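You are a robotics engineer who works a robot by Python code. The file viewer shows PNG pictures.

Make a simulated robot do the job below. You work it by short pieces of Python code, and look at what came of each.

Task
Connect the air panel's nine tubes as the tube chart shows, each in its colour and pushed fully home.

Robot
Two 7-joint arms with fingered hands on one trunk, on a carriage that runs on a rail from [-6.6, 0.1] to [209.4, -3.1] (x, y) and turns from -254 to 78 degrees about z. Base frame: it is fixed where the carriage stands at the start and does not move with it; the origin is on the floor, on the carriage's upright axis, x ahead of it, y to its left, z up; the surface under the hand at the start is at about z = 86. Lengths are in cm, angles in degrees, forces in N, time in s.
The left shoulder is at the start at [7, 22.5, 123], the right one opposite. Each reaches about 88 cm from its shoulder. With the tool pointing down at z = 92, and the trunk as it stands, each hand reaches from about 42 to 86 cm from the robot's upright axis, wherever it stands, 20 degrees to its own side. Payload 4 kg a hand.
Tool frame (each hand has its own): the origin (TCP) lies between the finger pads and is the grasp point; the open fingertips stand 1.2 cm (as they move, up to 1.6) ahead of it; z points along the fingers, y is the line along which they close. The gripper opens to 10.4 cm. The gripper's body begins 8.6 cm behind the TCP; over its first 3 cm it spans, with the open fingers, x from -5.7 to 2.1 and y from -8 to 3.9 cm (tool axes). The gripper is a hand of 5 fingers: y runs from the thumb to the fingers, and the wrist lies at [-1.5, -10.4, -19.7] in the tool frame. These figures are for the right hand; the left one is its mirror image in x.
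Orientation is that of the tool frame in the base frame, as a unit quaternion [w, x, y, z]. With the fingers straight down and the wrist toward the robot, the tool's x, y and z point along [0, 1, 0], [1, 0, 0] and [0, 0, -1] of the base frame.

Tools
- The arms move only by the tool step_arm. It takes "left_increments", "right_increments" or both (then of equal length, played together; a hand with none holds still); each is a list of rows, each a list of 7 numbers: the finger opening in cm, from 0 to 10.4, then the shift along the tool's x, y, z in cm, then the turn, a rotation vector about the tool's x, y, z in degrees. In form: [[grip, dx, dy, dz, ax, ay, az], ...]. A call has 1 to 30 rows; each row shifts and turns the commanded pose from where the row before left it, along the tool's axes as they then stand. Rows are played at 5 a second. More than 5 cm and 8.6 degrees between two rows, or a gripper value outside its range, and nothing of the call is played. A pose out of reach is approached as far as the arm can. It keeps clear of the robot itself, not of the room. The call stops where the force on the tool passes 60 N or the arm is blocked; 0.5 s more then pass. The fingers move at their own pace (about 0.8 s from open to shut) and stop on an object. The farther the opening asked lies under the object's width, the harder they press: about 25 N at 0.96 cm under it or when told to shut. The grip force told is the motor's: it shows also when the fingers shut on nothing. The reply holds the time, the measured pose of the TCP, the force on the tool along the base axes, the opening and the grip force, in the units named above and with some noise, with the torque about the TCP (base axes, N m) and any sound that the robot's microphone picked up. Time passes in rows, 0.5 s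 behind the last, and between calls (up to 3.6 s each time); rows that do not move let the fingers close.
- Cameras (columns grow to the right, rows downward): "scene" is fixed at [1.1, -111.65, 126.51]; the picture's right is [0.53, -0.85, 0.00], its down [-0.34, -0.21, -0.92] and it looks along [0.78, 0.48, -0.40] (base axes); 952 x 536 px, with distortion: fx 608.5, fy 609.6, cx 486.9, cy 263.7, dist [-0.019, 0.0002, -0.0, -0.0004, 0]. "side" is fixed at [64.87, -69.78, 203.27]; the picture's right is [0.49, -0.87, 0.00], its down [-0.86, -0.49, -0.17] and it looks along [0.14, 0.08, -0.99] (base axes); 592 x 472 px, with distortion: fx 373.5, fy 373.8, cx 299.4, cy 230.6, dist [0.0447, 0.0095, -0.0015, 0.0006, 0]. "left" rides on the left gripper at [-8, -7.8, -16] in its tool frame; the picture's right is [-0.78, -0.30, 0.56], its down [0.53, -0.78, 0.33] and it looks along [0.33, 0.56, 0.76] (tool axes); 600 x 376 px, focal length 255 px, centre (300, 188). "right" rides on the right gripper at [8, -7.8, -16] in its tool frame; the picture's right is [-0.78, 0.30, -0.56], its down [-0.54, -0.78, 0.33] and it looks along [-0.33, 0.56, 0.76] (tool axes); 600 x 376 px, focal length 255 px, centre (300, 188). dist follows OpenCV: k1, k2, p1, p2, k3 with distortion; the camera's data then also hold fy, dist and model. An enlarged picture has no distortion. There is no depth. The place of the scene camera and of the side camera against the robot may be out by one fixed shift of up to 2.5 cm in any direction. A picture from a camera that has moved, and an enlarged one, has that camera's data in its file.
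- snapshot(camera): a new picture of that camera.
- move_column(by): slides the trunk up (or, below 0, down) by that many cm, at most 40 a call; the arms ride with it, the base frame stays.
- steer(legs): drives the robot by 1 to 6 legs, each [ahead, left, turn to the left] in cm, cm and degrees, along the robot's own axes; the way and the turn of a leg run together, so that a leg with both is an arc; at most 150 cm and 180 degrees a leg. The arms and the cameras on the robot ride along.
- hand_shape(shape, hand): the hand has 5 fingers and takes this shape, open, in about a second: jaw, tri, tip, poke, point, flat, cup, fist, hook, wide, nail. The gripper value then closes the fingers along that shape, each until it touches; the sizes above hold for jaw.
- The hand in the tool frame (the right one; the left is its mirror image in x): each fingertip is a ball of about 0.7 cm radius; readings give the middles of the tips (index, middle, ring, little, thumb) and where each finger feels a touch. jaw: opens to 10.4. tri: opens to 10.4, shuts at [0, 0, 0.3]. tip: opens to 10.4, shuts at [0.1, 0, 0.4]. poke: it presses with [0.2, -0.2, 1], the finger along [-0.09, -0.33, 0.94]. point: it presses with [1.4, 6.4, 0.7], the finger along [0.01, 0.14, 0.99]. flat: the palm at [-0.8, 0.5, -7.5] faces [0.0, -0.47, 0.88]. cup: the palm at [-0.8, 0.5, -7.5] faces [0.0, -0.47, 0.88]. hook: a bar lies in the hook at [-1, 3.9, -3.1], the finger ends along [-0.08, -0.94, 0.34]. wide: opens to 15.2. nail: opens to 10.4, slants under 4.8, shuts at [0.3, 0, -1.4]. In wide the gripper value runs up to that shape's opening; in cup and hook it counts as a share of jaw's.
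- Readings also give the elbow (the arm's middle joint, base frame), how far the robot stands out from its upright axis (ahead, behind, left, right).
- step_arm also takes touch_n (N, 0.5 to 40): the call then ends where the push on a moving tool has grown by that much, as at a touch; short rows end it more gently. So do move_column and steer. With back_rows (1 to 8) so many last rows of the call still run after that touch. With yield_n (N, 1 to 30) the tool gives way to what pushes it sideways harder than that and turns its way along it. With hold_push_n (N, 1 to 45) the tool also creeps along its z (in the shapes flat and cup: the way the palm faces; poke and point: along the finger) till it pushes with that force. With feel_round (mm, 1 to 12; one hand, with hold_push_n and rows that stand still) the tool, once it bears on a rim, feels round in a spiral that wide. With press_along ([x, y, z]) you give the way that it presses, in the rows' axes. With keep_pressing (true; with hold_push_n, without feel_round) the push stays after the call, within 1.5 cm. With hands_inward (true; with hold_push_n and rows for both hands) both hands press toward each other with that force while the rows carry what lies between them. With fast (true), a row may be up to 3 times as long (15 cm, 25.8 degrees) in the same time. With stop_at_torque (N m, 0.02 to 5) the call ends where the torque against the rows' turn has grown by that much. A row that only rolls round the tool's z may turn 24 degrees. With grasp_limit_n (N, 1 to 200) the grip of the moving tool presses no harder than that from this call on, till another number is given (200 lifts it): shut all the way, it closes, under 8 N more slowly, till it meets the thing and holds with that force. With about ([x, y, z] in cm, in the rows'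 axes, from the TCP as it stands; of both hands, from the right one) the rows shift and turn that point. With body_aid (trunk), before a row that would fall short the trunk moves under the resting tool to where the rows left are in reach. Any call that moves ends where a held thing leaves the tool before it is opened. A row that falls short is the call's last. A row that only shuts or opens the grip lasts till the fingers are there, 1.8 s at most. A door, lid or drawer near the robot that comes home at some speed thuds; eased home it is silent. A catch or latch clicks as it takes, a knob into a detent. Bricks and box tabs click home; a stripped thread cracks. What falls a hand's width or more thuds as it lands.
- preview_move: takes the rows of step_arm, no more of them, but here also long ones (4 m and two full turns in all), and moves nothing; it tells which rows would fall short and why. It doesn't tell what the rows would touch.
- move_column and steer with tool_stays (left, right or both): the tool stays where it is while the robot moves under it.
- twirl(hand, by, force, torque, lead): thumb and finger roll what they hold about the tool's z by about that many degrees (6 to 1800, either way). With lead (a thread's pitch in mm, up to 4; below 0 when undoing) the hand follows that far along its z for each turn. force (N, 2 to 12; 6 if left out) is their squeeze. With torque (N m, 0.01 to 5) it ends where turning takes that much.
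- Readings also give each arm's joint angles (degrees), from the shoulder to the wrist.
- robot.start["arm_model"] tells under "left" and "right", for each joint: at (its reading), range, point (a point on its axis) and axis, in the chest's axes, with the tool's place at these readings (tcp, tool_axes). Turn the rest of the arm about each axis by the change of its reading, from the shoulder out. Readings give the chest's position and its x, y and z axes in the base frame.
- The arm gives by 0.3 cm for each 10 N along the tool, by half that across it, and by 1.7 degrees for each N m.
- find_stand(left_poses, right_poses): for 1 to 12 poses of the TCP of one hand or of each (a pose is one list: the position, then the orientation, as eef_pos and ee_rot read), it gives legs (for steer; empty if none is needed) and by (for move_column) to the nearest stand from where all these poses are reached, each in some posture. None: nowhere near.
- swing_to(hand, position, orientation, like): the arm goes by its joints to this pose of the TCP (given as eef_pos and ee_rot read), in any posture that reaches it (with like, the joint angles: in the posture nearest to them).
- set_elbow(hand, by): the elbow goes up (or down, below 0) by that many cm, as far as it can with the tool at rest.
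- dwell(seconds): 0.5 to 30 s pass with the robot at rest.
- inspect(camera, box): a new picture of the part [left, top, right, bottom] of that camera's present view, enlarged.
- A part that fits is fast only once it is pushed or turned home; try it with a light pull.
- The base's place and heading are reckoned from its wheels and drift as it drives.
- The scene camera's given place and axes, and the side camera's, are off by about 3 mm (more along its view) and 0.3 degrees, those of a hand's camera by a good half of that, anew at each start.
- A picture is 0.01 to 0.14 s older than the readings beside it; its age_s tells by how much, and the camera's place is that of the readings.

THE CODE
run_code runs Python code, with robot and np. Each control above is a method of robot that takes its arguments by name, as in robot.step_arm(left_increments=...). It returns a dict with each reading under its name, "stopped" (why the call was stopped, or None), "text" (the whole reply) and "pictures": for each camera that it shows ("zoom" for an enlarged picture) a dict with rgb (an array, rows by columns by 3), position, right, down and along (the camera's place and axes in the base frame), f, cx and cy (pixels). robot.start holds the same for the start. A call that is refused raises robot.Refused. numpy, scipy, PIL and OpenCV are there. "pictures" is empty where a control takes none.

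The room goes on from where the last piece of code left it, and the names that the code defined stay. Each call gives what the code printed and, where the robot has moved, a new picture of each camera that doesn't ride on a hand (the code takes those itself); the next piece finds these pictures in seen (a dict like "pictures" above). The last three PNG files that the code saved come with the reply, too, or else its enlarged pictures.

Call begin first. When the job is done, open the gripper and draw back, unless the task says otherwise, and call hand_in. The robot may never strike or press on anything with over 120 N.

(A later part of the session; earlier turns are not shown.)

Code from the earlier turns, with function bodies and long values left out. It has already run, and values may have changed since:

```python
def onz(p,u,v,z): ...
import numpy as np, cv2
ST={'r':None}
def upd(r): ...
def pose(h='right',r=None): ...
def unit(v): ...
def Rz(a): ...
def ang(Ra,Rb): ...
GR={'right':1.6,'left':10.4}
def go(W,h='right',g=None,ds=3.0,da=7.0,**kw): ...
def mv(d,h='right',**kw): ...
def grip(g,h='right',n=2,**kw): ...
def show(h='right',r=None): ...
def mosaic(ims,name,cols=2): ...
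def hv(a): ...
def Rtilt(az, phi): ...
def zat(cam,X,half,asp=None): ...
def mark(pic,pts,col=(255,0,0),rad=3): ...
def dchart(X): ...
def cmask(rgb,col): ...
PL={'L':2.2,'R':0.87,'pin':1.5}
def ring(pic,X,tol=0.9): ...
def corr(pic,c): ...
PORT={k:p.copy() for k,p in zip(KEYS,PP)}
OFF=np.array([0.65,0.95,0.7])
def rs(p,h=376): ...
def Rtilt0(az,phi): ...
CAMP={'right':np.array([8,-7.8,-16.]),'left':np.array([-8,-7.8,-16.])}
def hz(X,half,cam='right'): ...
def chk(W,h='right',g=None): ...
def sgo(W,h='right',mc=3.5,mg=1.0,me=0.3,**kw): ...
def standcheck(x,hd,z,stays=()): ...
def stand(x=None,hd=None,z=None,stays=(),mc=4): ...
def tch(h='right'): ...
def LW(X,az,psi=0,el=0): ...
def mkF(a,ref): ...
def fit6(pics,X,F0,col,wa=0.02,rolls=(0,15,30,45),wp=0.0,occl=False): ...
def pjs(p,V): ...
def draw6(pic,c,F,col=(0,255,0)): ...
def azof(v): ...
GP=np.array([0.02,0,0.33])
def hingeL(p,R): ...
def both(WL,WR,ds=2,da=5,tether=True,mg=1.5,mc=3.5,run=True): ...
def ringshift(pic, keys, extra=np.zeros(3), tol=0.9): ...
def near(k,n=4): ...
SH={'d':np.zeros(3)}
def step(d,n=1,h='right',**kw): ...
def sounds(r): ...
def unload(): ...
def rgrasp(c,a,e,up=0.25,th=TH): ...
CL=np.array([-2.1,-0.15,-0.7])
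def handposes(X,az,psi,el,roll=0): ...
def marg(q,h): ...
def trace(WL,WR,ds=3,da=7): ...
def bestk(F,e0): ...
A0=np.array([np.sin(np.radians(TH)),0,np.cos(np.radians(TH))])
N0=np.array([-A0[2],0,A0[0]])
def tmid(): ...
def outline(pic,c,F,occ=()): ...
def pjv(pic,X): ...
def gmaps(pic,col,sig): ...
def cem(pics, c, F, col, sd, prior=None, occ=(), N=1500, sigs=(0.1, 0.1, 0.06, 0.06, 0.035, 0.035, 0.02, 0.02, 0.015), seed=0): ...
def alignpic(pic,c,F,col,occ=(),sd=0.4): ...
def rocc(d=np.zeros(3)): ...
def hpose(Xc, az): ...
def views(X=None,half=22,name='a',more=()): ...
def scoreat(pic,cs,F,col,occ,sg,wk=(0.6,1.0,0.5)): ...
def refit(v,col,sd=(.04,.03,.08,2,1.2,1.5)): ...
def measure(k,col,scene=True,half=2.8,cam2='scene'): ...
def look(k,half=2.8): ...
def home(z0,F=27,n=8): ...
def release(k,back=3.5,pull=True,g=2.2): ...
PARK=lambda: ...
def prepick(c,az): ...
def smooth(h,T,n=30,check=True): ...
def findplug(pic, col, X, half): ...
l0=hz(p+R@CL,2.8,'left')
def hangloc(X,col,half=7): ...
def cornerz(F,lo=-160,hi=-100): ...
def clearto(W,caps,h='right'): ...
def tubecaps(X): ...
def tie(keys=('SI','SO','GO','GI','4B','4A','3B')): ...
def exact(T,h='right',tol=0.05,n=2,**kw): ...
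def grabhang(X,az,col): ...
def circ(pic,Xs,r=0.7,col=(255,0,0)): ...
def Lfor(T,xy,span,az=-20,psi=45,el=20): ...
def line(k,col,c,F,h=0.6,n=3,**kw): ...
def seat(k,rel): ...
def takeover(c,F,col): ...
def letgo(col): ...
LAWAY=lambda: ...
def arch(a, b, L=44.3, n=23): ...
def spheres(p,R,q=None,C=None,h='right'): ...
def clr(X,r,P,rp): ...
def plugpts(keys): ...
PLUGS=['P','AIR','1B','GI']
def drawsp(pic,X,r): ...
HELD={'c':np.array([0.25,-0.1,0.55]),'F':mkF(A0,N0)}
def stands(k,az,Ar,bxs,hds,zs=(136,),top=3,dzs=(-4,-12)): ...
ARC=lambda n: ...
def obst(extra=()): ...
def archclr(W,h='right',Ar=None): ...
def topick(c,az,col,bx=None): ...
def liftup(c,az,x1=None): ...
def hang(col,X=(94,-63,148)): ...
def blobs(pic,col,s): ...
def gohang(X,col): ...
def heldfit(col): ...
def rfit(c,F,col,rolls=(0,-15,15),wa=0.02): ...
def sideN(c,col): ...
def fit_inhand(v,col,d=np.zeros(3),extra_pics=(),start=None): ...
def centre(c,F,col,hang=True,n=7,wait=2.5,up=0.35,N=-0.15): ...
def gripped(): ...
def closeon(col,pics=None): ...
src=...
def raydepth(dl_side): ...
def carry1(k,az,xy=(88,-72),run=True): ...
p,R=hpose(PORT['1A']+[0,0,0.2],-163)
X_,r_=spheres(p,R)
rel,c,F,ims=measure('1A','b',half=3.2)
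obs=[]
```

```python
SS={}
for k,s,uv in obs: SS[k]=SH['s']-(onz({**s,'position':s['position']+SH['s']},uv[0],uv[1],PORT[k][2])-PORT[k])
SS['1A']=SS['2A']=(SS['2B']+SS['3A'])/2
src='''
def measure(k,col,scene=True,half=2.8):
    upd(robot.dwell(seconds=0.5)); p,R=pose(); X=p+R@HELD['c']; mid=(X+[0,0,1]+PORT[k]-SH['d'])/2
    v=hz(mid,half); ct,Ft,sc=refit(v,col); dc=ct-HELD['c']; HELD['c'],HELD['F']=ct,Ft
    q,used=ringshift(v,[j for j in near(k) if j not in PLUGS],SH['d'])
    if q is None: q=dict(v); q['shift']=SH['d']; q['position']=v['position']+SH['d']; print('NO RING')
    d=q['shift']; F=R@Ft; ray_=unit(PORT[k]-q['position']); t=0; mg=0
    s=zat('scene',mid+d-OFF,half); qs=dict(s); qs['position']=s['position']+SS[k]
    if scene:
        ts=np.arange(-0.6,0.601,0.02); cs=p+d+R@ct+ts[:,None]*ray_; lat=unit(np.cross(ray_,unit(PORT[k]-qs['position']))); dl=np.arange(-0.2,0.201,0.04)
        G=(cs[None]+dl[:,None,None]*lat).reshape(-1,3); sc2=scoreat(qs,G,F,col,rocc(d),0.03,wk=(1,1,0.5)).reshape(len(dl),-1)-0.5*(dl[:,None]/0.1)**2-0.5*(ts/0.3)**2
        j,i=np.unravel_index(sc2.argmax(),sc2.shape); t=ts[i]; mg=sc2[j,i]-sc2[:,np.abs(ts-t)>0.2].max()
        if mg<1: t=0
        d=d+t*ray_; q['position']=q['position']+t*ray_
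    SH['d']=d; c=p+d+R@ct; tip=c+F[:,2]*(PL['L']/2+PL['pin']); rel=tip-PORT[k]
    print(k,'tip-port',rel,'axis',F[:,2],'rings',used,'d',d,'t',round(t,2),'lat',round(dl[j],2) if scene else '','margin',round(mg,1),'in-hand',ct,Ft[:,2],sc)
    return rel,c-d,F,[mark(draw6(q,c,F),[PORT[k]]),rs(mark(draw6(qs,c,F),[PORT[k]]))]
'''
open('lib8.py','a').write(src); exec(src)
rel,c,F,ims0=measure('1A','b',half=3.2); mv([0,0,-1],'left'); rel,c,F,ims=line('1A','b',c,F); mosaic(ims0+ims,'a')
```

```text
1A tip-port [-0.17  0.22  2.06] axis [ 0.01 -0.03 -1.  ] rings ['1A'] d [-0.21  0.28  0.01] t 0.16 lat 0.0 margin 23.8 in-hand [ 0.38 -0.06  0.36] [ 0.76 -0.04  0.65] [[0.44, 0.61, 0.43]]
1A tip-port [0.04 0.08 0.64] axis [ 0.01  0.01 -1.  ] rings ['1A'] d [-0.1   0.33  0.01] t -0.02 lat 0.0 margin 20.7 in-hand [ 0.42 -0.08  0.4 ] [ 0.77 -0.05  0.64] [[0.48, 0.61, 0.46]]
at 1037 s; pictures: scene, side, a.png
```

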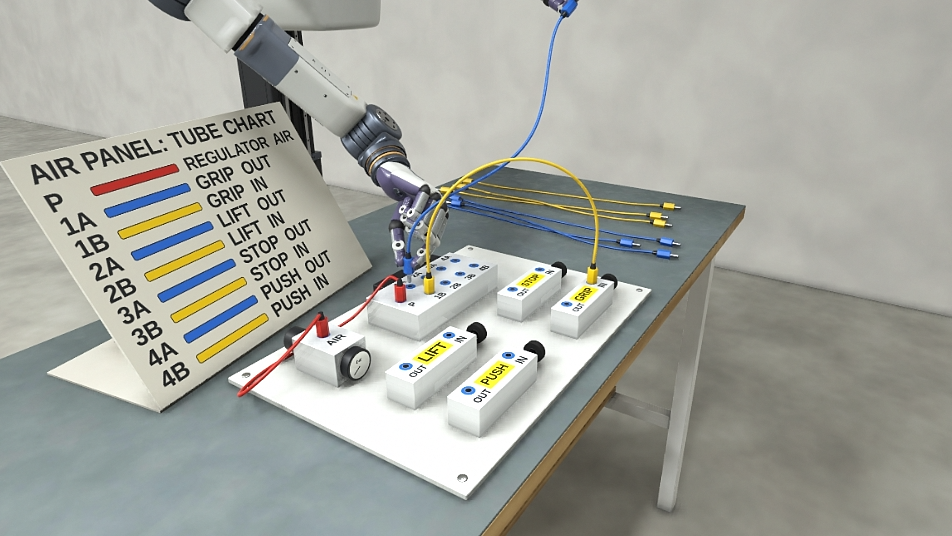

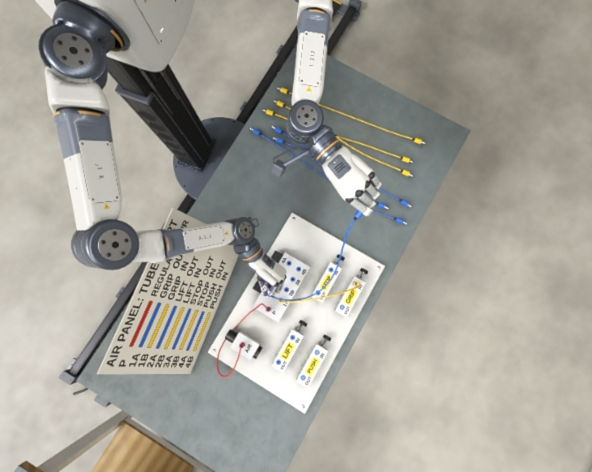

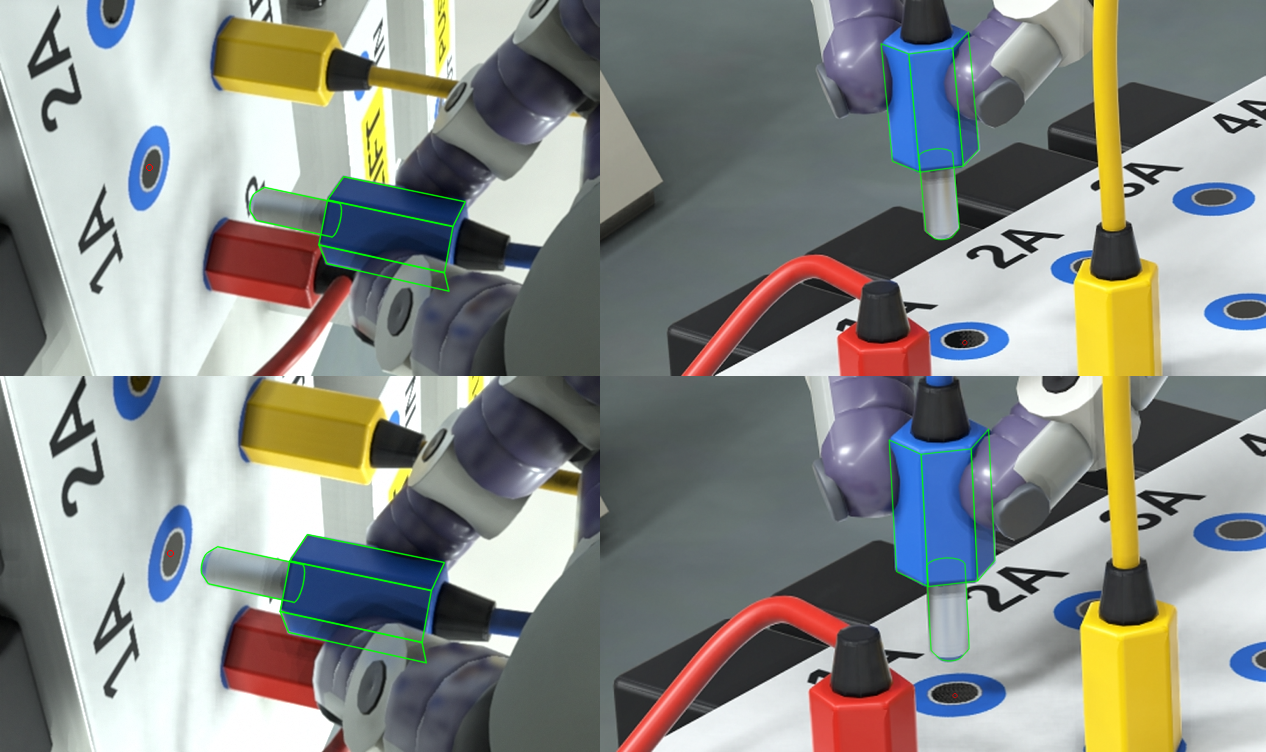

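```python
def finish(k,rel):
    z0,dep=seat(k,rel-[0,0,0.05]); tch()
    if dep<0.85: print('NOT IN'); return False,z0
    ok=home(z0); tch(); print(unload()); return ok,z0
ok,z0=finish('1A',rel); mosaic(look('1A'),'a')
```

```text
STOPPED: stopped in row 7 (right hand): the force on the tool changed by as much as was asked; the commanded pose now lies on the row's line, as far along as the tool got
depth 0.5 [0.3, 0.1, -0.4]
depth 0.89 [-0.3, -0.8, 6.8] {} []
   r touch [[0.08, 0.58, 0.43], [-0.01, -0.59, 0.3]]  tips [0.08, 0.97, 0.39] [0.01, -1.15, 0.19] w 0.51 25.1 F [0.03, -0.4, 4.11]
push 27 depth 2.18 [1.3, 3.4, 22.8] ['heard: snap']
   r touch [[0.01, 0.77, 0.46], [-0.61, -0.56, 0.13]]  tips [0.08, 0.97, 0.39] [-0.58, -0.97, 0.15] w 0.51 25.0 F [0.05, 2.14, 16.76]
[ 2.07 -0.37 -0.19]
at 1050 s; pictures: scene, side, a.png
```

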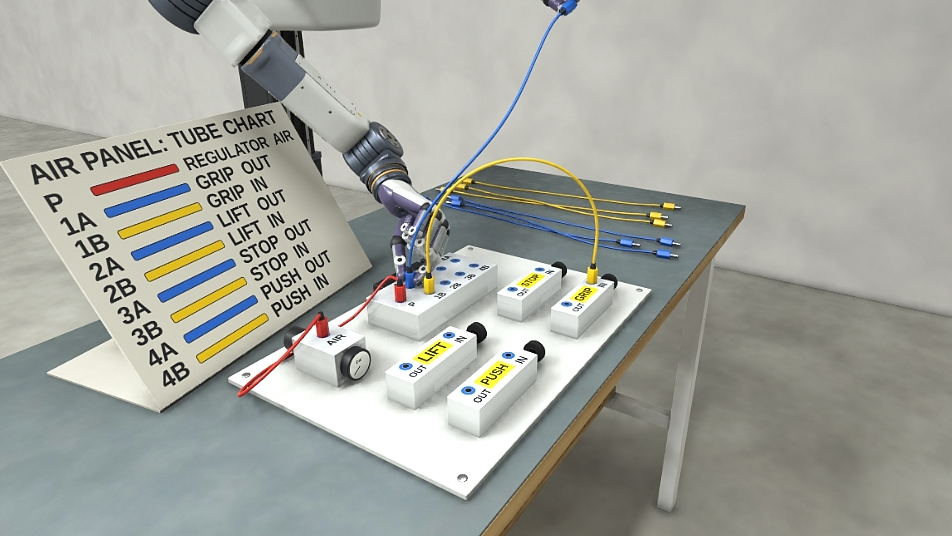

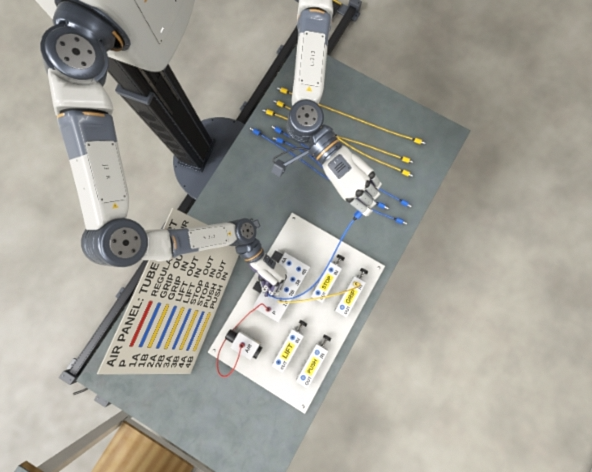

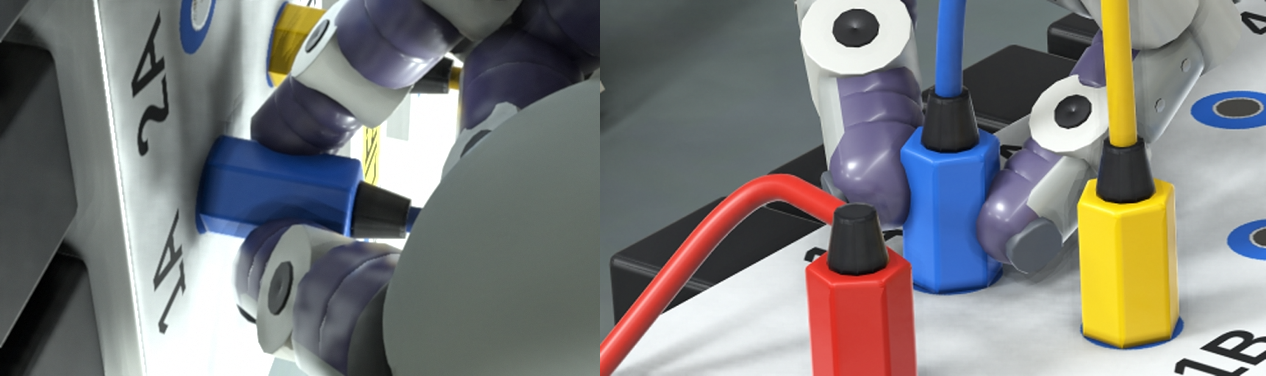

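```python
src='''
def tohand(k,col,XH,run=True):
    (pl,Rl),(pr,Rr)=handposes(XH,-10,55,-10); p,R=pose(); y=max(PORT[k][1]+7,-56)
    W=[(np.array([p[0]+1,p[1]+2.5,p[2]+6]),R),(np.array([p[0]+1,y,113.]),Rtilt(180,20)),(np.array([min(p[0]+8,75),y-2,124.]),Rtilt0(0,15)),(pr-Rr[:,2]*11+[0,2,3],Rr),(pr-Rr[:,2]*7,Rr)]
    WL=[None,(pose('left')[0]*0.5+pl*0.5+[3,0,0],pose('left')[1]),(pl,Rl),None,None]
    hl=hingeL(pl,Rl); print('span',round(np.linalg.norm(hl-PORT[k]-[0,0,3]),1),round(np.linalg.norm(hingeL(*WL[1])-PORT[k]-[0,0,3]),1),archclr(W),both(WL,W,run=False))
    if not run: return trace(WL,W)
    GR['right']=2.6; both(WL,W,tether=False); upd(robot.dwell(seconds=1.5)); tch('left')
    pL,RL=pose('left'); c0=pL+RL@CL; c,F,e=rfit(c0,mkF(RL[:,0],-RL[:,1]),col,rolls=(0,-20,20),wa=0.005)
    print('in left',RL.T@(c-pL),'a',RL.T@F[:,2],'e',RL.T@bestk(F,-RL[:,1]),round(e,3)); return c,F
def takeover(c,F,col):
    pL,RL=pose('left'); e=bestk(F,-RL[:,1]); pr,Rr=rgrasp(c,F[:,2],e)
    sgo([(pr-Rr[:,2]*4.5,Rr),(pr-Rr[:,2]*2.4,Rr)],ds=1.2,da=3); upd(robot.dwell(seconds=0.7))
    c,F,er=rfit(c,mkF(F[:,2],e),col,wa=0.005); e=bestk(F,e); pr,Rr=rgrasp(c,F[:,2],e,up=0.35); sgo([(pr-Rr[:,2]*1.3,Rr),(pr,Rr)],ds=0.5,da=2,touch_n=3)
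    return centre(c,F,col,hang=False,wait=0.6)
'''
open('lib8.py','a').write(src); exec(src)
release('1A',g=2.0); PLUGS.append('1A'); tohand('1A','b',np.array([91,-68,116.]),run=False)
```

```text
STOPPED: stopped in row 4 (right hand): the force on the tool changed by as much as was asked; the commanded pose now lies on the row's line, as far along as the tool got
pull [2.44, 0.58, -0.35] rose 0.02
   r touch None  tips [-0.05, 1.71, 0.37] [0.0, -1.87, 0.32] w 2.01 0.0 F [0.1, -0.2, 0.2]
span 36.6 39.9 arch 3.4 at 1/41, plugs 3.4 {'chart': 5.3, 'err': 0.0, 'gap': 6.6, 'low': 100.9, 'span': 35.7}
0 gap 11.5 ((4, 1), 3) 3 chart 5.3 err 0.0 |q6| 69 jm 13 L [83, -10, -92, 66, 2, -46, 68] R [65, 71, -106, 112, -1, -72, 57]
1 gap 6.6 ((4, 4), 4) 5 chart 8.2 err 0.0 |q6| 68 jm 15 L [78, 0, -95, 77, -7, -48, 73] R [79, 88, -93, 124, 39, -68, 52]
2 gap 8.8 ((4, 4), 1) 5 chart 18.5 err 0.0 |q6| 57 jm 20 L [59, -3, -88, 73, -37, -58, 108] R [89, 92, -83, 117, 80, -57, 43]
3 gap 14.5 ((3, 3), 7) 7 chart 21.8 err 0.0 |q6| 62 jm 20 L [59, -3, -88, 73, -37, -58, 108] R [93, 51, -82, 70, 99, -81, 62]
4 gap 10.5 ((3, 3), 3) 3 chart 20.5 err 0.0 |q6| 74 jm 20 L [59, -3, -88, 73, -37, -58, 108] R [88, 49, -83, 70, 98, -74, 63]
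at 1056 s; pictures: scene, side
```

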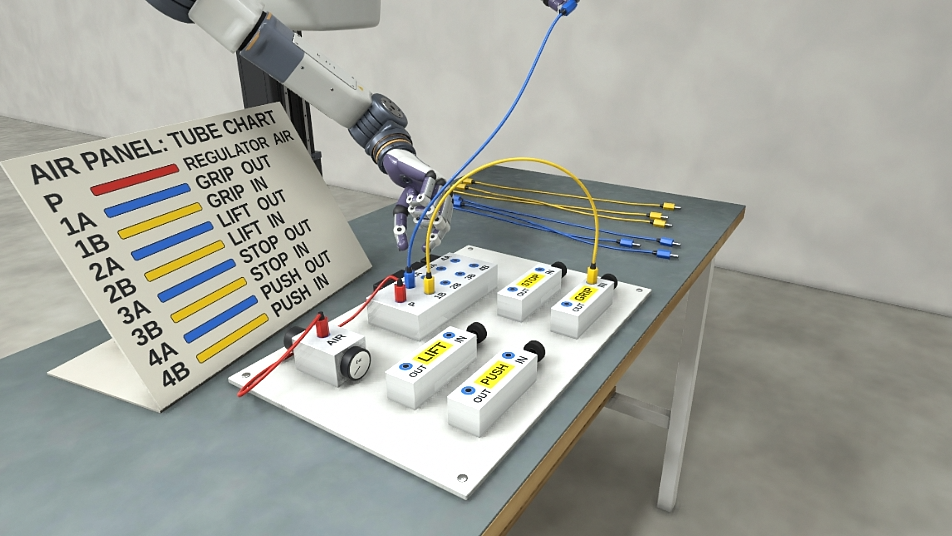

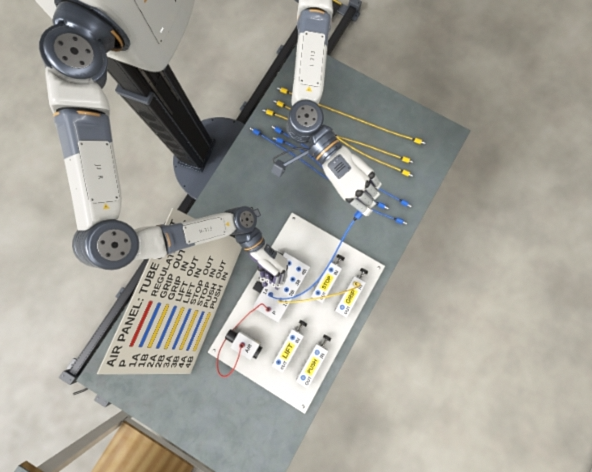

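```python
c,F=tohand('1A','b',np.array([91,-68,116.])); c,F=takeover(c,F,'b'); l0=hz(c,3,'left')
if closeon('b'): mosaic([l0]+letgo('b'),'a',cols=3)
```

```text
span 36.6 39.9 arch 3.4 at 1/41, plugs 3.4 {'chart': 5.3, 'err': 0.0, 'gap': 6.6, 'low': 100.9, 'span': 35.7}
   l touch [[-0.3, 0.05, -0.98], [-0.39, -0.51, -1.05]]  tips [-0.48, 0.44, -1.39] [-0.3, -1.01, -1.46] w 0.03 10.9 F [0.18, -0.01, -0.11]
in left [-2.38  0.34 -1.01] a [ 0.99 -0.08 -0.12] e [-0.08 -1.   -0.04] 0.022
miss 0.31 0.1
Traceback (most recent call last):
  File "code159", line 1, in <module>
    c,F=tohand('1A','b',np.array([91,-68,116.])); c,F=takeover(c,F,'b'); l0=hz(c,3,'left')
                                                      ~~~~~~~~^^^^^^^^^
RuntimeError: poor fit 0.035
at 1067 s; pictures: scene, side, a.png
```

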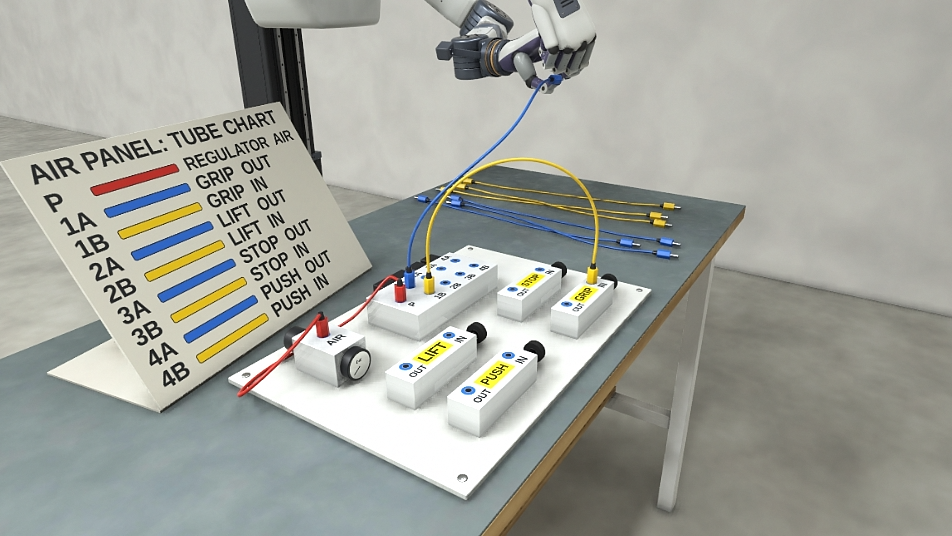

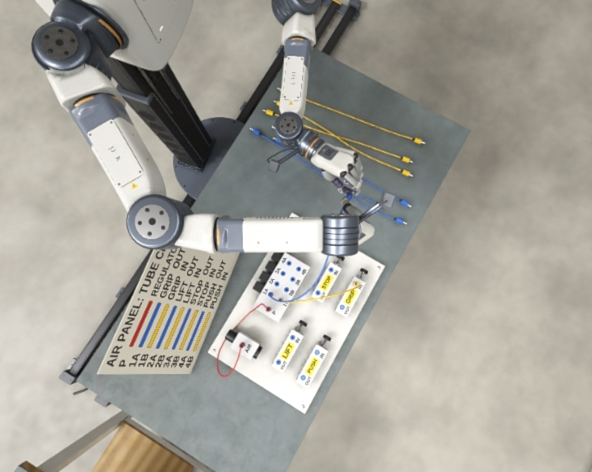

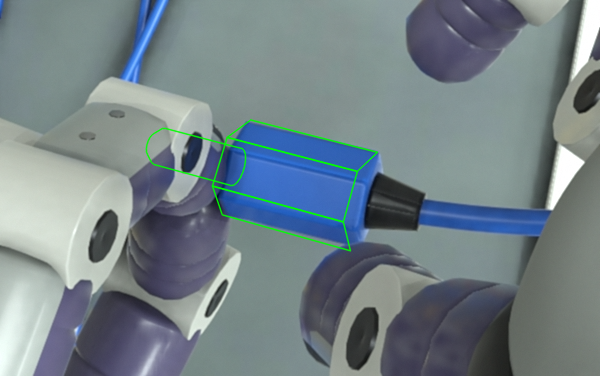

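```python
upd(robot.dwell(seconds=0.5)); p,R=pose(); pL,RL=pose('left'); f=np.array(ST['r']['right_fingertips']); fl=np.array(ST['r']['left_fingertips']); tl=ST['r']['left_touch']
c0=pL+RL@CL; l=hz(c0+R@[0,0,-1],4,'left'); v=hz(c0,3.5)
T_=[p+R@f[0],p+R@f[4]]; TL=[pL+RL@fl[0],pL+RL@fl[4]]
big=lambda x:cv2.resize(x['rgb'],None,fx=1.25,fy=1.25,interpolation=cv2.INTER_CUBIC)
cl_,Fl_,e,o=fit6([l],c0,mkF(RL[:,0],-RL[:,1]),'b',wa=0.005,rolls=(0,-20,20)); print(RL.T@(cl_-pL),RL.T@Fl_[:,2],e, l['f']/np.linalg.norm(c0-l['position']))
mosaic([big(circ(circ(draw6(l,cl_,Fl_),T_),TL,col=(0,255,255))),big(circ(circ(v,T_),TL,col=(0,255,255))),np.stack([cmask(l['rgb'],'b')*255]*3,2),np.stack([cmask(v['rgb'],'b')*255]*3,2)],'a')
```

```text
[-2.08  0.1   0.11] [ 0.99  0.07 -0.11] 0.02076666149543301 47.3531122636693
at 1068 s; pictures: scene, side, a.png
```

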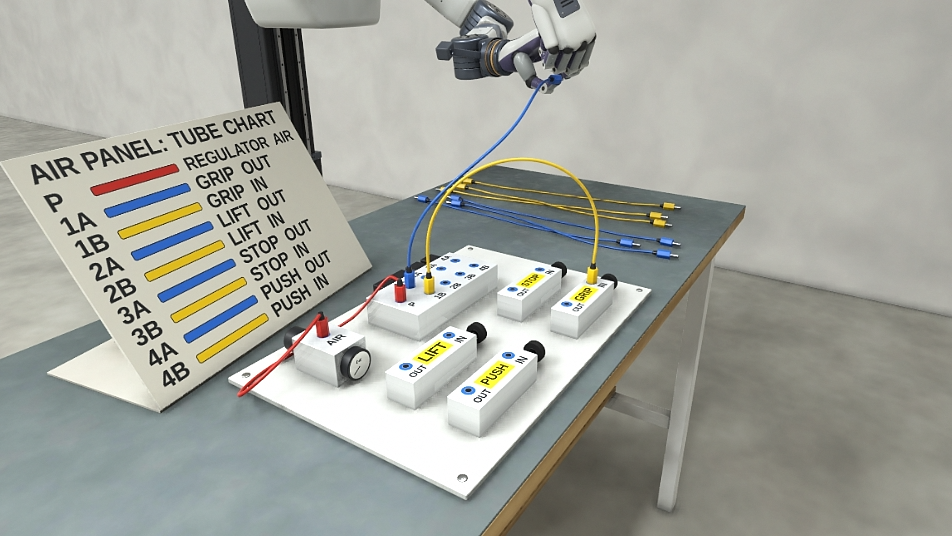

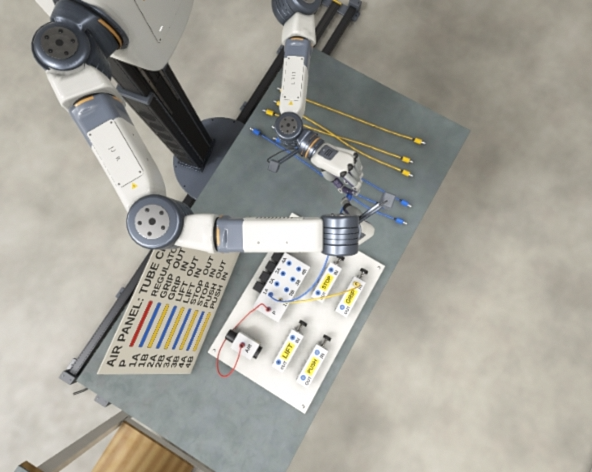

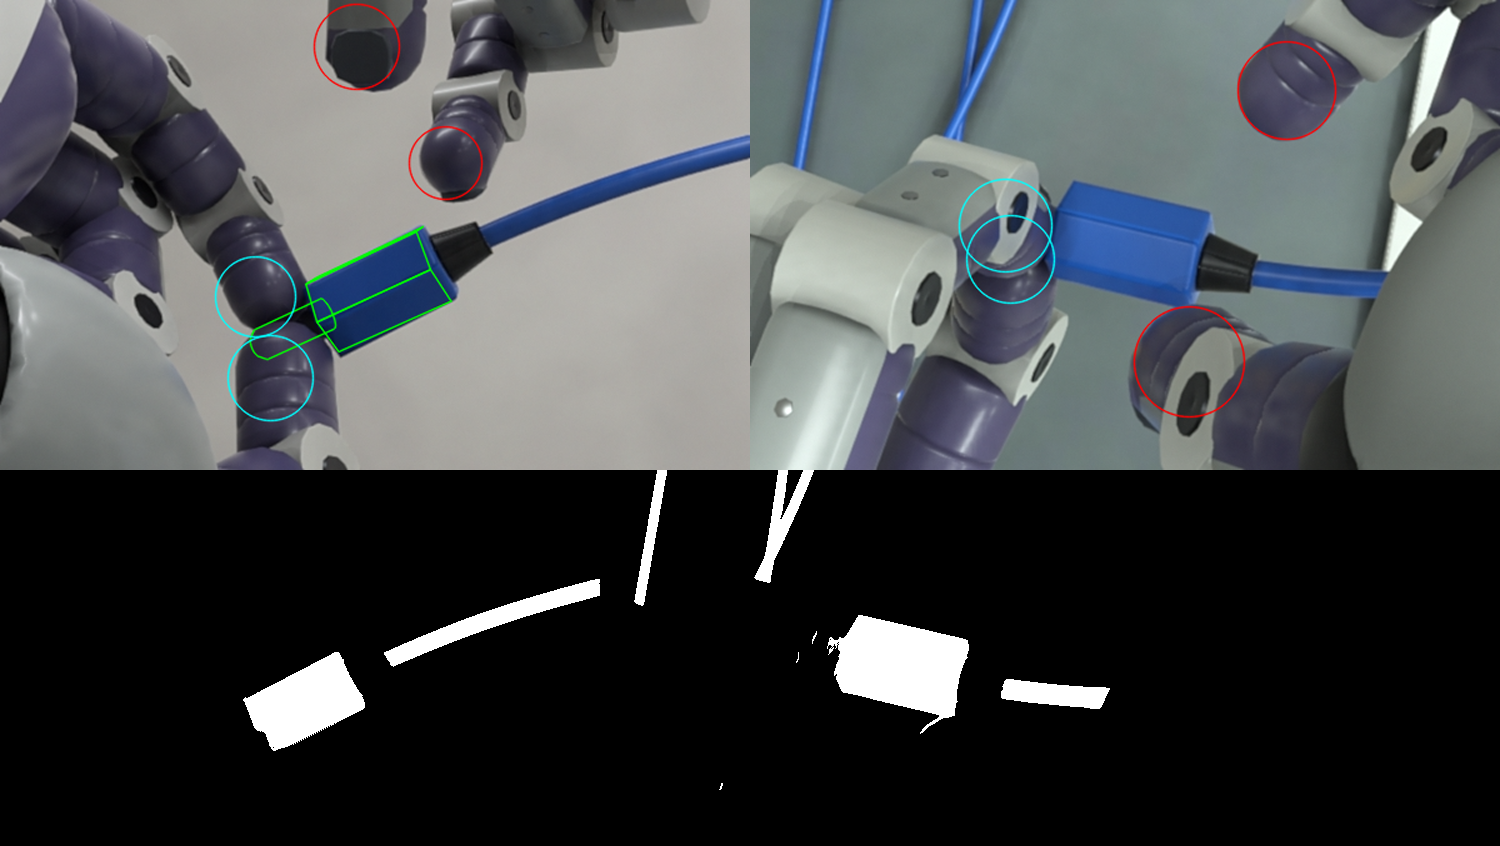

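```python
src='''
CL2=np.array([-0.18,0.05,0,0,0,0,0])
def hfit(c,F,col,wide=False):
    pL,RL=pose('left'); fl=np.array(ST['r']['left_fingertips']); v=hz(c,2.8); l=corr(hz(c,2.8,'left'),CL2)
    occ=rocc()+[(pL+RL@fl[0],0.8),(pL+RL@fl[4],0.8),(pL+RL@(fl[0]+[0,0.7,-0.7]),1.0),(pL+RL@(fl[4]+[0,-0.7,-0.7]),1.0)]
    sd,sg=([.25,.25,.25,6,6,10],(0.2,0.15,0.1,0.1,0.06,0.06,0.035,0.035,0.02,0.02)) if wide else ([.12,.12,.12,3,3,4],(0.1,0.06,0.06,0.035,0.035,0.02,0.02))
    c,F,sc=cem([v,l],c,F,col,sd,None,occ,sigs=sg); return c,F,sc,[draw6(v,c,F),draw6(l,c,F)]
def hcentre(c,F,col,n=6,up=0.35,N=-0.1):
    want=GP+A0*up+N0*N+[0,0.03,0]
    for i in range(n):
        upd(robot.dwell(seconds=0.6)); p,R=pose(); c,F,sc,ims=hfit(c,F,col); er=R.T@(c-p)-want; T=rgrasp(c,F[:,2],bestk(F,R@N0)); da=ang(R,T[1])
        print('  centre: along',round(er@A0,2),'y',round(er[1],2),'N',round(er@N0,2),'turn',round(da,1),sc)
        if abs(er@A0)<0.13 and abs(er[1])<0.15 and abs(er@N0)<0.1 and da<5: return c,F,ims
        if da>=5: go([(c-T[1]@want,T[1])],ds=0.5,da=2)
        else: step(R@er*(0.85 if np.linalg.norm(er)>0.35 else 0.55),n=3)
    raise RuntimeError('not centred')
def takeover(col):
    pL,RL=pose('left'); c,F,sc,ims=hfit(pL+RL@np.array([-2.2,-0.1,-0.75]),mkF(RL@[0.98,0,-0.17],-RL[:,1]),col,True); e=bestk(F,-RL[:,1])
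    print('in left',RL.T@(c-pL),'a',RL.T@F[:,2],'e',RL.T@e,sc); mosaic(ims,'a')
    if min(sc[0][0],sc[1][0])<0.35: raise RuntimeError('poor fit')
    pr,Rr=rgrasp(c,F[:,2],e,up=0.35); p,R=pose(); b=(pr-p)@Rr[:,2]
    sgo([(pr-Rr[:,2]*x,Rr) for x in (4.5,2.4) if x<b+0.2]+[(pr-Rr[:,2]*1.3,Rr)],ds=1.0,da=3); sgo([(pr,Rr)],ds=0.5,da=2,touch_n=3)
    return hcentre(c,F,col)
'''
open('lib8.py','a').write(src); exec(src)
c,F,ims=takeover('b'); mosaic(ims,'b')
```

```text
in left [-2.1  -0.26 -0.7 ] a [ 0.98 -0.01 -0.17] e [-0.02 -1.   -0.05] [[0.86, None, 0.5], [0.61, 0.42, 0.67]]
  centre: along 0.0 y 0.0 N 0.02 turn 1.0 [[0.81, 0.29, 0.49], [0.67, 0.29, 0.43]]
at 1070 s; pictures: scene, side, a.png, b.png
```

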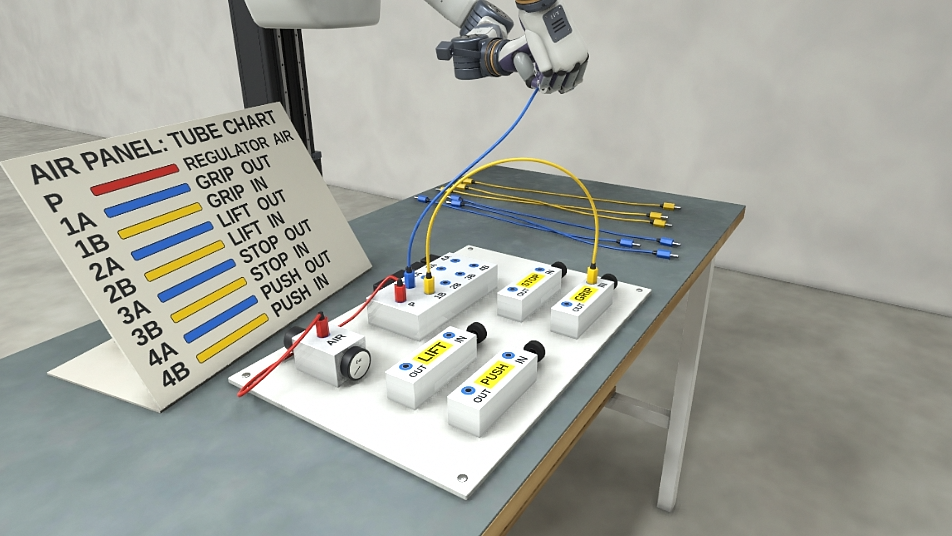

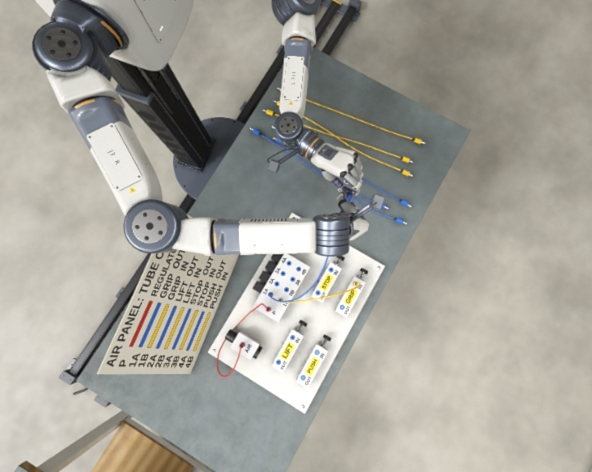

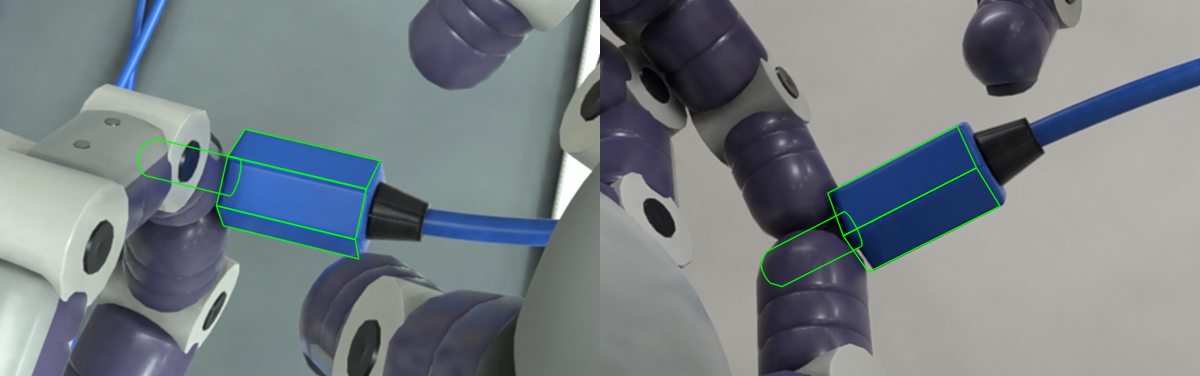

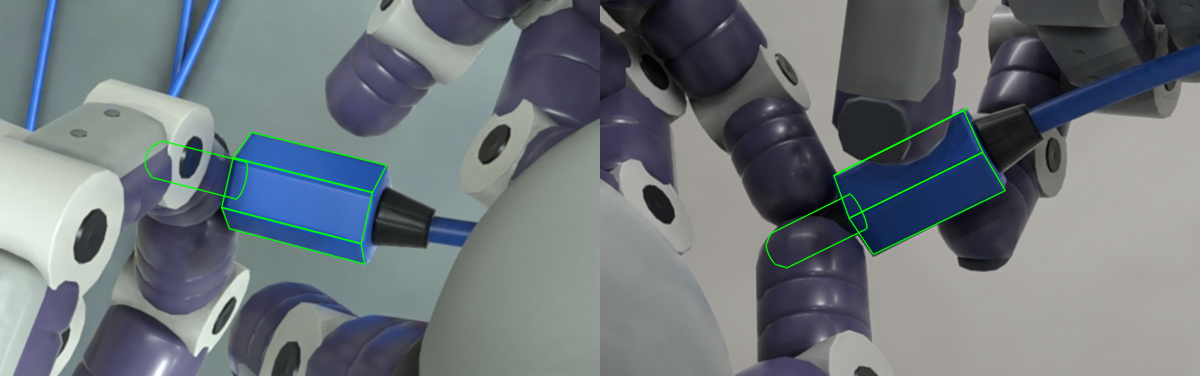

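```python
src='''
def letgo(col):
    grip(2.0,'left',n=2); pL,RL=pose('left'); sgo([(pL+RL@[1.0,0,-0.8],RL),(pL+RL@[4,0,-3],RL)],'left',ds=1.0); upd(robot.dwell(seconds=1.5)); tch()
    p,R=pose(); c,F,sc,ims=hfit(p+R@(GP+A0*0.35),R@mkF(A0,N0),col,True); HELD['c'],HELD['F']=R.T@(c-p),R.T@F
    print('held',HELD['c'],HELD['F'][:,2],HELD['F'][:,0],sc); return ims
'''
open('lib8.py','a').write(src); exec(src)
if closeon('b'): mosaic(letgo('b'),'a'); sgo([LAWAY()],'left')
Ar=obst()
for az in (-150,-140,-130,-120):
    for daz in (-150,-135,-120,-105):
        m=99;mp=99
        for s_ in np.arange(0,16,1.0):
            p,R=hpose(PORT['GO']+[0,0,3.4]-hv(daz)*s_,az); X_,r_=spheres(p,R); m=min(m,clr(X_,r_,Ar,0.2)); mp=min(mp,clr(X_,r_,plugpts(PLUGS),0.75))
        print(az,daz,round(m,1),round(mp,1),end=' | ')
    print()
```

```text
r touch [[0.14, 0.84, 0.4], [0.15, -0.43, 0.2]]  tips [0.11, 1.05, 0.36] [0.03, -1.02, 0.1] w 0.98 24.7 F [-0.02, 0.1, -0.22]
   r touch [[0.1, 0.81, 0.31], [0.17, -0.61, 0.23]]  tips [0.1, 1.05, 0.23] [0.03, -1.02, 0.1] w 0.92 25.0 F [-0.13, 0.14, 0.17]
held [0.37 0.07 0.42] [ 0.76 -0.03  0.65] [-0.65 -0.03  0.76] [[0.55, 0.42, 0.43], [0.71, 0.62, 0.61]]
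miss 0.34 0.2
-150 -150 -0.9 1.5 | -150 -135 -0.3 2.5 | -150 -120 0.1 3.0 | -150 -105 0.2 3.5 | 
-140 -150 -0.4 1.6 | -140 -135 0.2 2.6 | -140 -120 0.5 3.1 | -140 -105 0.7 3.4 | 
-130 -150 0.1 1.6 | -130 -135 0.7 2.7 | -130 -120 1.0 3.2 | -130 -105 1.0 3.5 | 
-120 -150 -0.7 1.7 | -120 -135 -0.7 2.9 | -120 -120 -0.7 3.5 | -120 -105 -0.7 3.7 |
at 1082 s; pictures: scene, side, a.png
```

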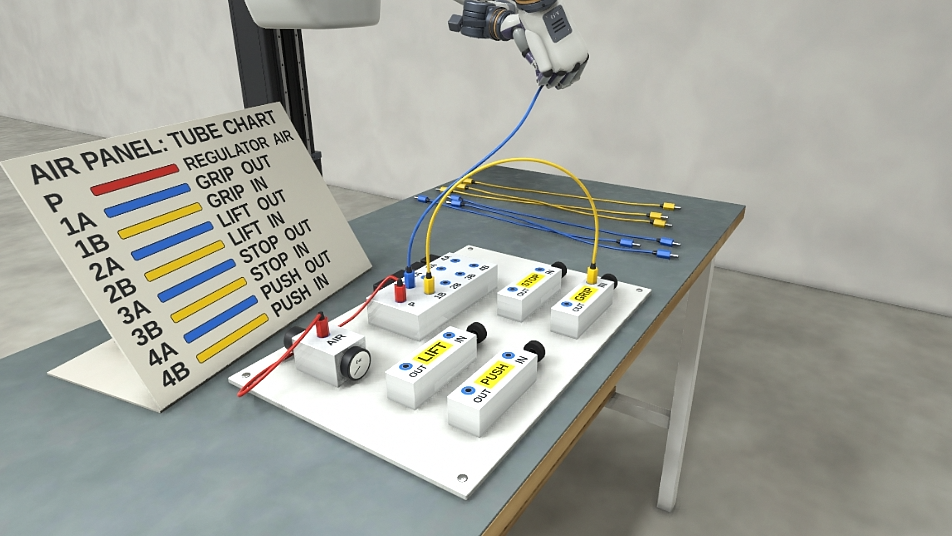

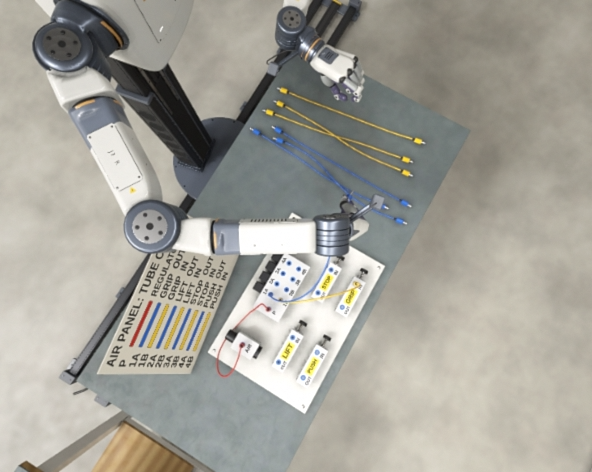

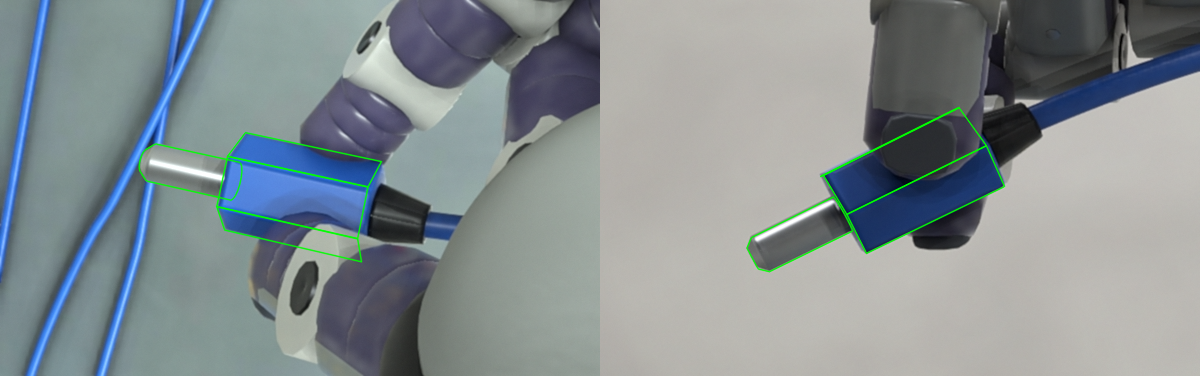

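```python
az=-133; G=PORT['GO']-SH['d']
W=[(np.array([85,-68,112.]),Rtilt0(0,5)),hpose([80,-67,105],-155),hpose([77,-68.5,97],-138),hpose(G+[0,0,3.8]-hv(-120)*12,az),hpose(G+[0,0,3.6]-hv(-120)*6,az),hpose(G+[0,0,3.5],az)]
trace([None]*len(W),W); print(archclr(W),chk(W+[hpose(G+[0,0,0.3],az)]))
print(stands('GO',az,Ar,(80,90,103),(-95,-80,-65),zs=(134,138),top=6))
```

```text
0 gap 18.2 ((3, 4), 8) 8 chart 18.0 err 0.0 |q6| 58 jm 24 L [59, 36, -87, 120, -21, -64, 87] R [80, 57, -90, 99, 52, -58, 65]
1 gap 14.2 ((3, 4), 4) 9 chart 15.2 err 0.0 |q6| 60 jm 24 L [59, 36, -87, 120, -21, -64, 87] R [78, 48, -110, 102, 11, -77, 52]
2 gap 17.9 ((4, 1), 1) 3 chart 10.3 err 0.0 |q6| 52 jm 24 L [59, 36, -87, 120, -21, -64, 87] R [71, 52, -116, 93, -8, -52, 57]
3 gap 27.1 ((4, 1), 1) 2 chart 9.8 err 0.0 |q6| 38 jm 24 L [59, 36, -87, 120, -21, -64, 87] R [68, 51, -115, 81, -16, -38, 62]
4 gap 30.2 ((4, 0), 3) 3 chart 10.3 err 0.0 |q6| 27 jm 24 L [59, 36, -87, 120, -21, -64, 87] R [67, 47, -113, 67, -18, -27, 65]
5 gap 28.8 ((4, 0), 3) 3 chart 10.9 err 0.0 |q6| 13 jm 24 L [59, 36, -87, 120, -21, -64, 87] R [64, 41, -107, 47, -25, -13, 70]
arch 0.7 at 48/48, plugs 3.1 {'chart': 7.4, 'err': 0.0, 'gap': 14.2, 'low': 94.6, 'jm': 31.4, 'q': [56, 36, -94, 37, -40, -9, 76], 'pv': 'every row is in reach'}
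[(4.2, 80, -65, 138, [64, 44, -108, 65, -3, -40, 57], np.float64(11.7), 1.2), (np.float64(3.7), 80, -65, 134, [60, 49, -94, 72, 0, -43, 43], np.float64(7.7), 1.2), (np.float64(3.1), 90, -65, 138, [56, 55, -98, 67, -12, -32, 58], np.float64(10.9), 1.2), (np.float64(2.7), 80, -80, 138, [71, 17, -125, 45, 6, -31, 61], np.float64(10.4), 1.2), (np.float64(2.6), 90, -65, 134, [50, 59, -82, 74, -4, -34, 40], np.float64(6.6), 1.2), (np.float64(2.3), 80, -80, 134, [69, 24, -107, 55, 6, -36, 42], np.float64(6.3), 1.2)]
at 1082 s; pictures: scene, side
```

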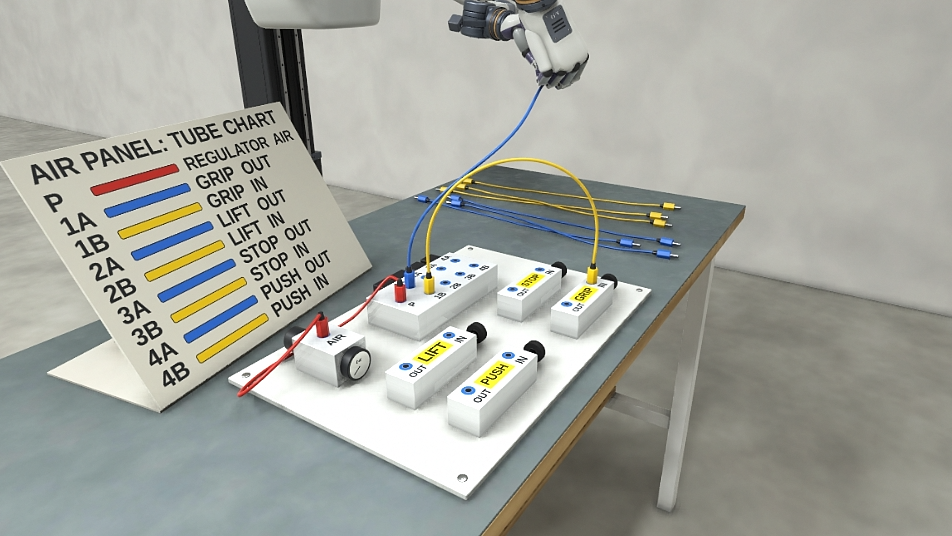

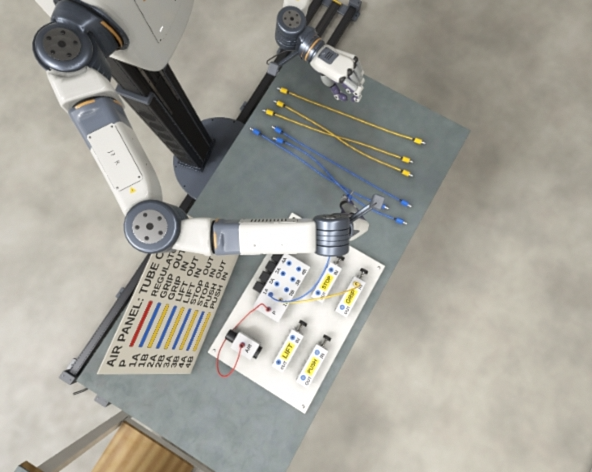

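```python
LFAR=lambda:LW(np.array([ST['r']['robot x, y, heading'][0],0,0])+Rz(ST['r']['robot x, y, heading'][2]+80)@[28,-50,122],10,35,0)
sgo([LFAR()],'left'); sgo(W[:2],ds=1.5,da=4); tch()
print(standcheck(82,-62,138,('right',))); stand(82,-62,138,stays=('right',)); tch(); show()
trace([None]*4,W[2:]); print(archclr(W[2:]),chk(W[2:]+[hpose(G+[0,0,0.3],az)]))
views([70,-70,100],18)
```

```text
miss 0.35 0.3
   r touch [[0.15, 0.74, 0.31], [0.05, -0.63, 0.2]]  tips [0.1, 1.05, 0.23] [0.03, -1.02, 0.1] w 0.89 25.4 F [0.0, 0.8, -0.1]
{'chart': np.float64(14.6), 'err': np.float64(0.0), 'gap': np.float64(14.0), 'low': np.float64(108.8)}
   r touch [[0.1, 0.75, 0.35], [0.05, -0.48, 0.15]]  tips [0.1, 1.05, 0.23] [0.03, -1.02, 0.1] w 0.94 24.7 F [-0.4, -0.7, 0.2]
right p [ 79.87 -66.85 105.43] z [-0.68 -0.34 -0.65] y [ 0.42 -0.91  0.04] F [-0.4, -0.7, 0.2] w 0.94 24.7 q [76.1, 41.4, -105.3, 101.9, 19.7, -97.2, 58.6] el [58.19, -50.49, 131.1] base [81.47, -1.15, -62.4] 138.18
0 gap 26.3 ((4, 1), 1) 3 chart 13.6 err 0.0 |q6| 76 jm 7 L [64, 63, -81, 137, 0, -74, 86] R [71, 48, -114, 100, 4, -76, 59]
1 gap 33.0 ((0, 0), 1) 2 chart 13.4 err 0.0 |q6| 63 jm 7 L [64, 63, -81, 137, 0, -74, 86] R [69, 51, -116, 93, -2, -63, 61]
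2 gap 33.0 ((0, 0), 1) 3 chart 13.9 err 0.0 |q6| 52 jm 7 L [64, 63, -81, 137, 0, -74, 86] R [70, 52, -116, 84, -2, -52, 60]
3 gap 33.0 ((0, 0), 1) 3 chart 14.6 err 0.0 |q6| 41 jm 7 L [64, 63, -81, 137, 0, -74, 86] R [70, 51, -116, 72, -1, -41, 60]
arch 0.7 at 20/20, plugs 3.1 {'chart': 13.3, 'err': 0.0, 'gap': 26.2, 'low': 94.6, 'jm': 24.7, 'q': [66, 47, -115, 66, -5, -40, 65], 'pv': 'every row is in reach'}
at 1099 s; pictures: scene, side, a.png
```

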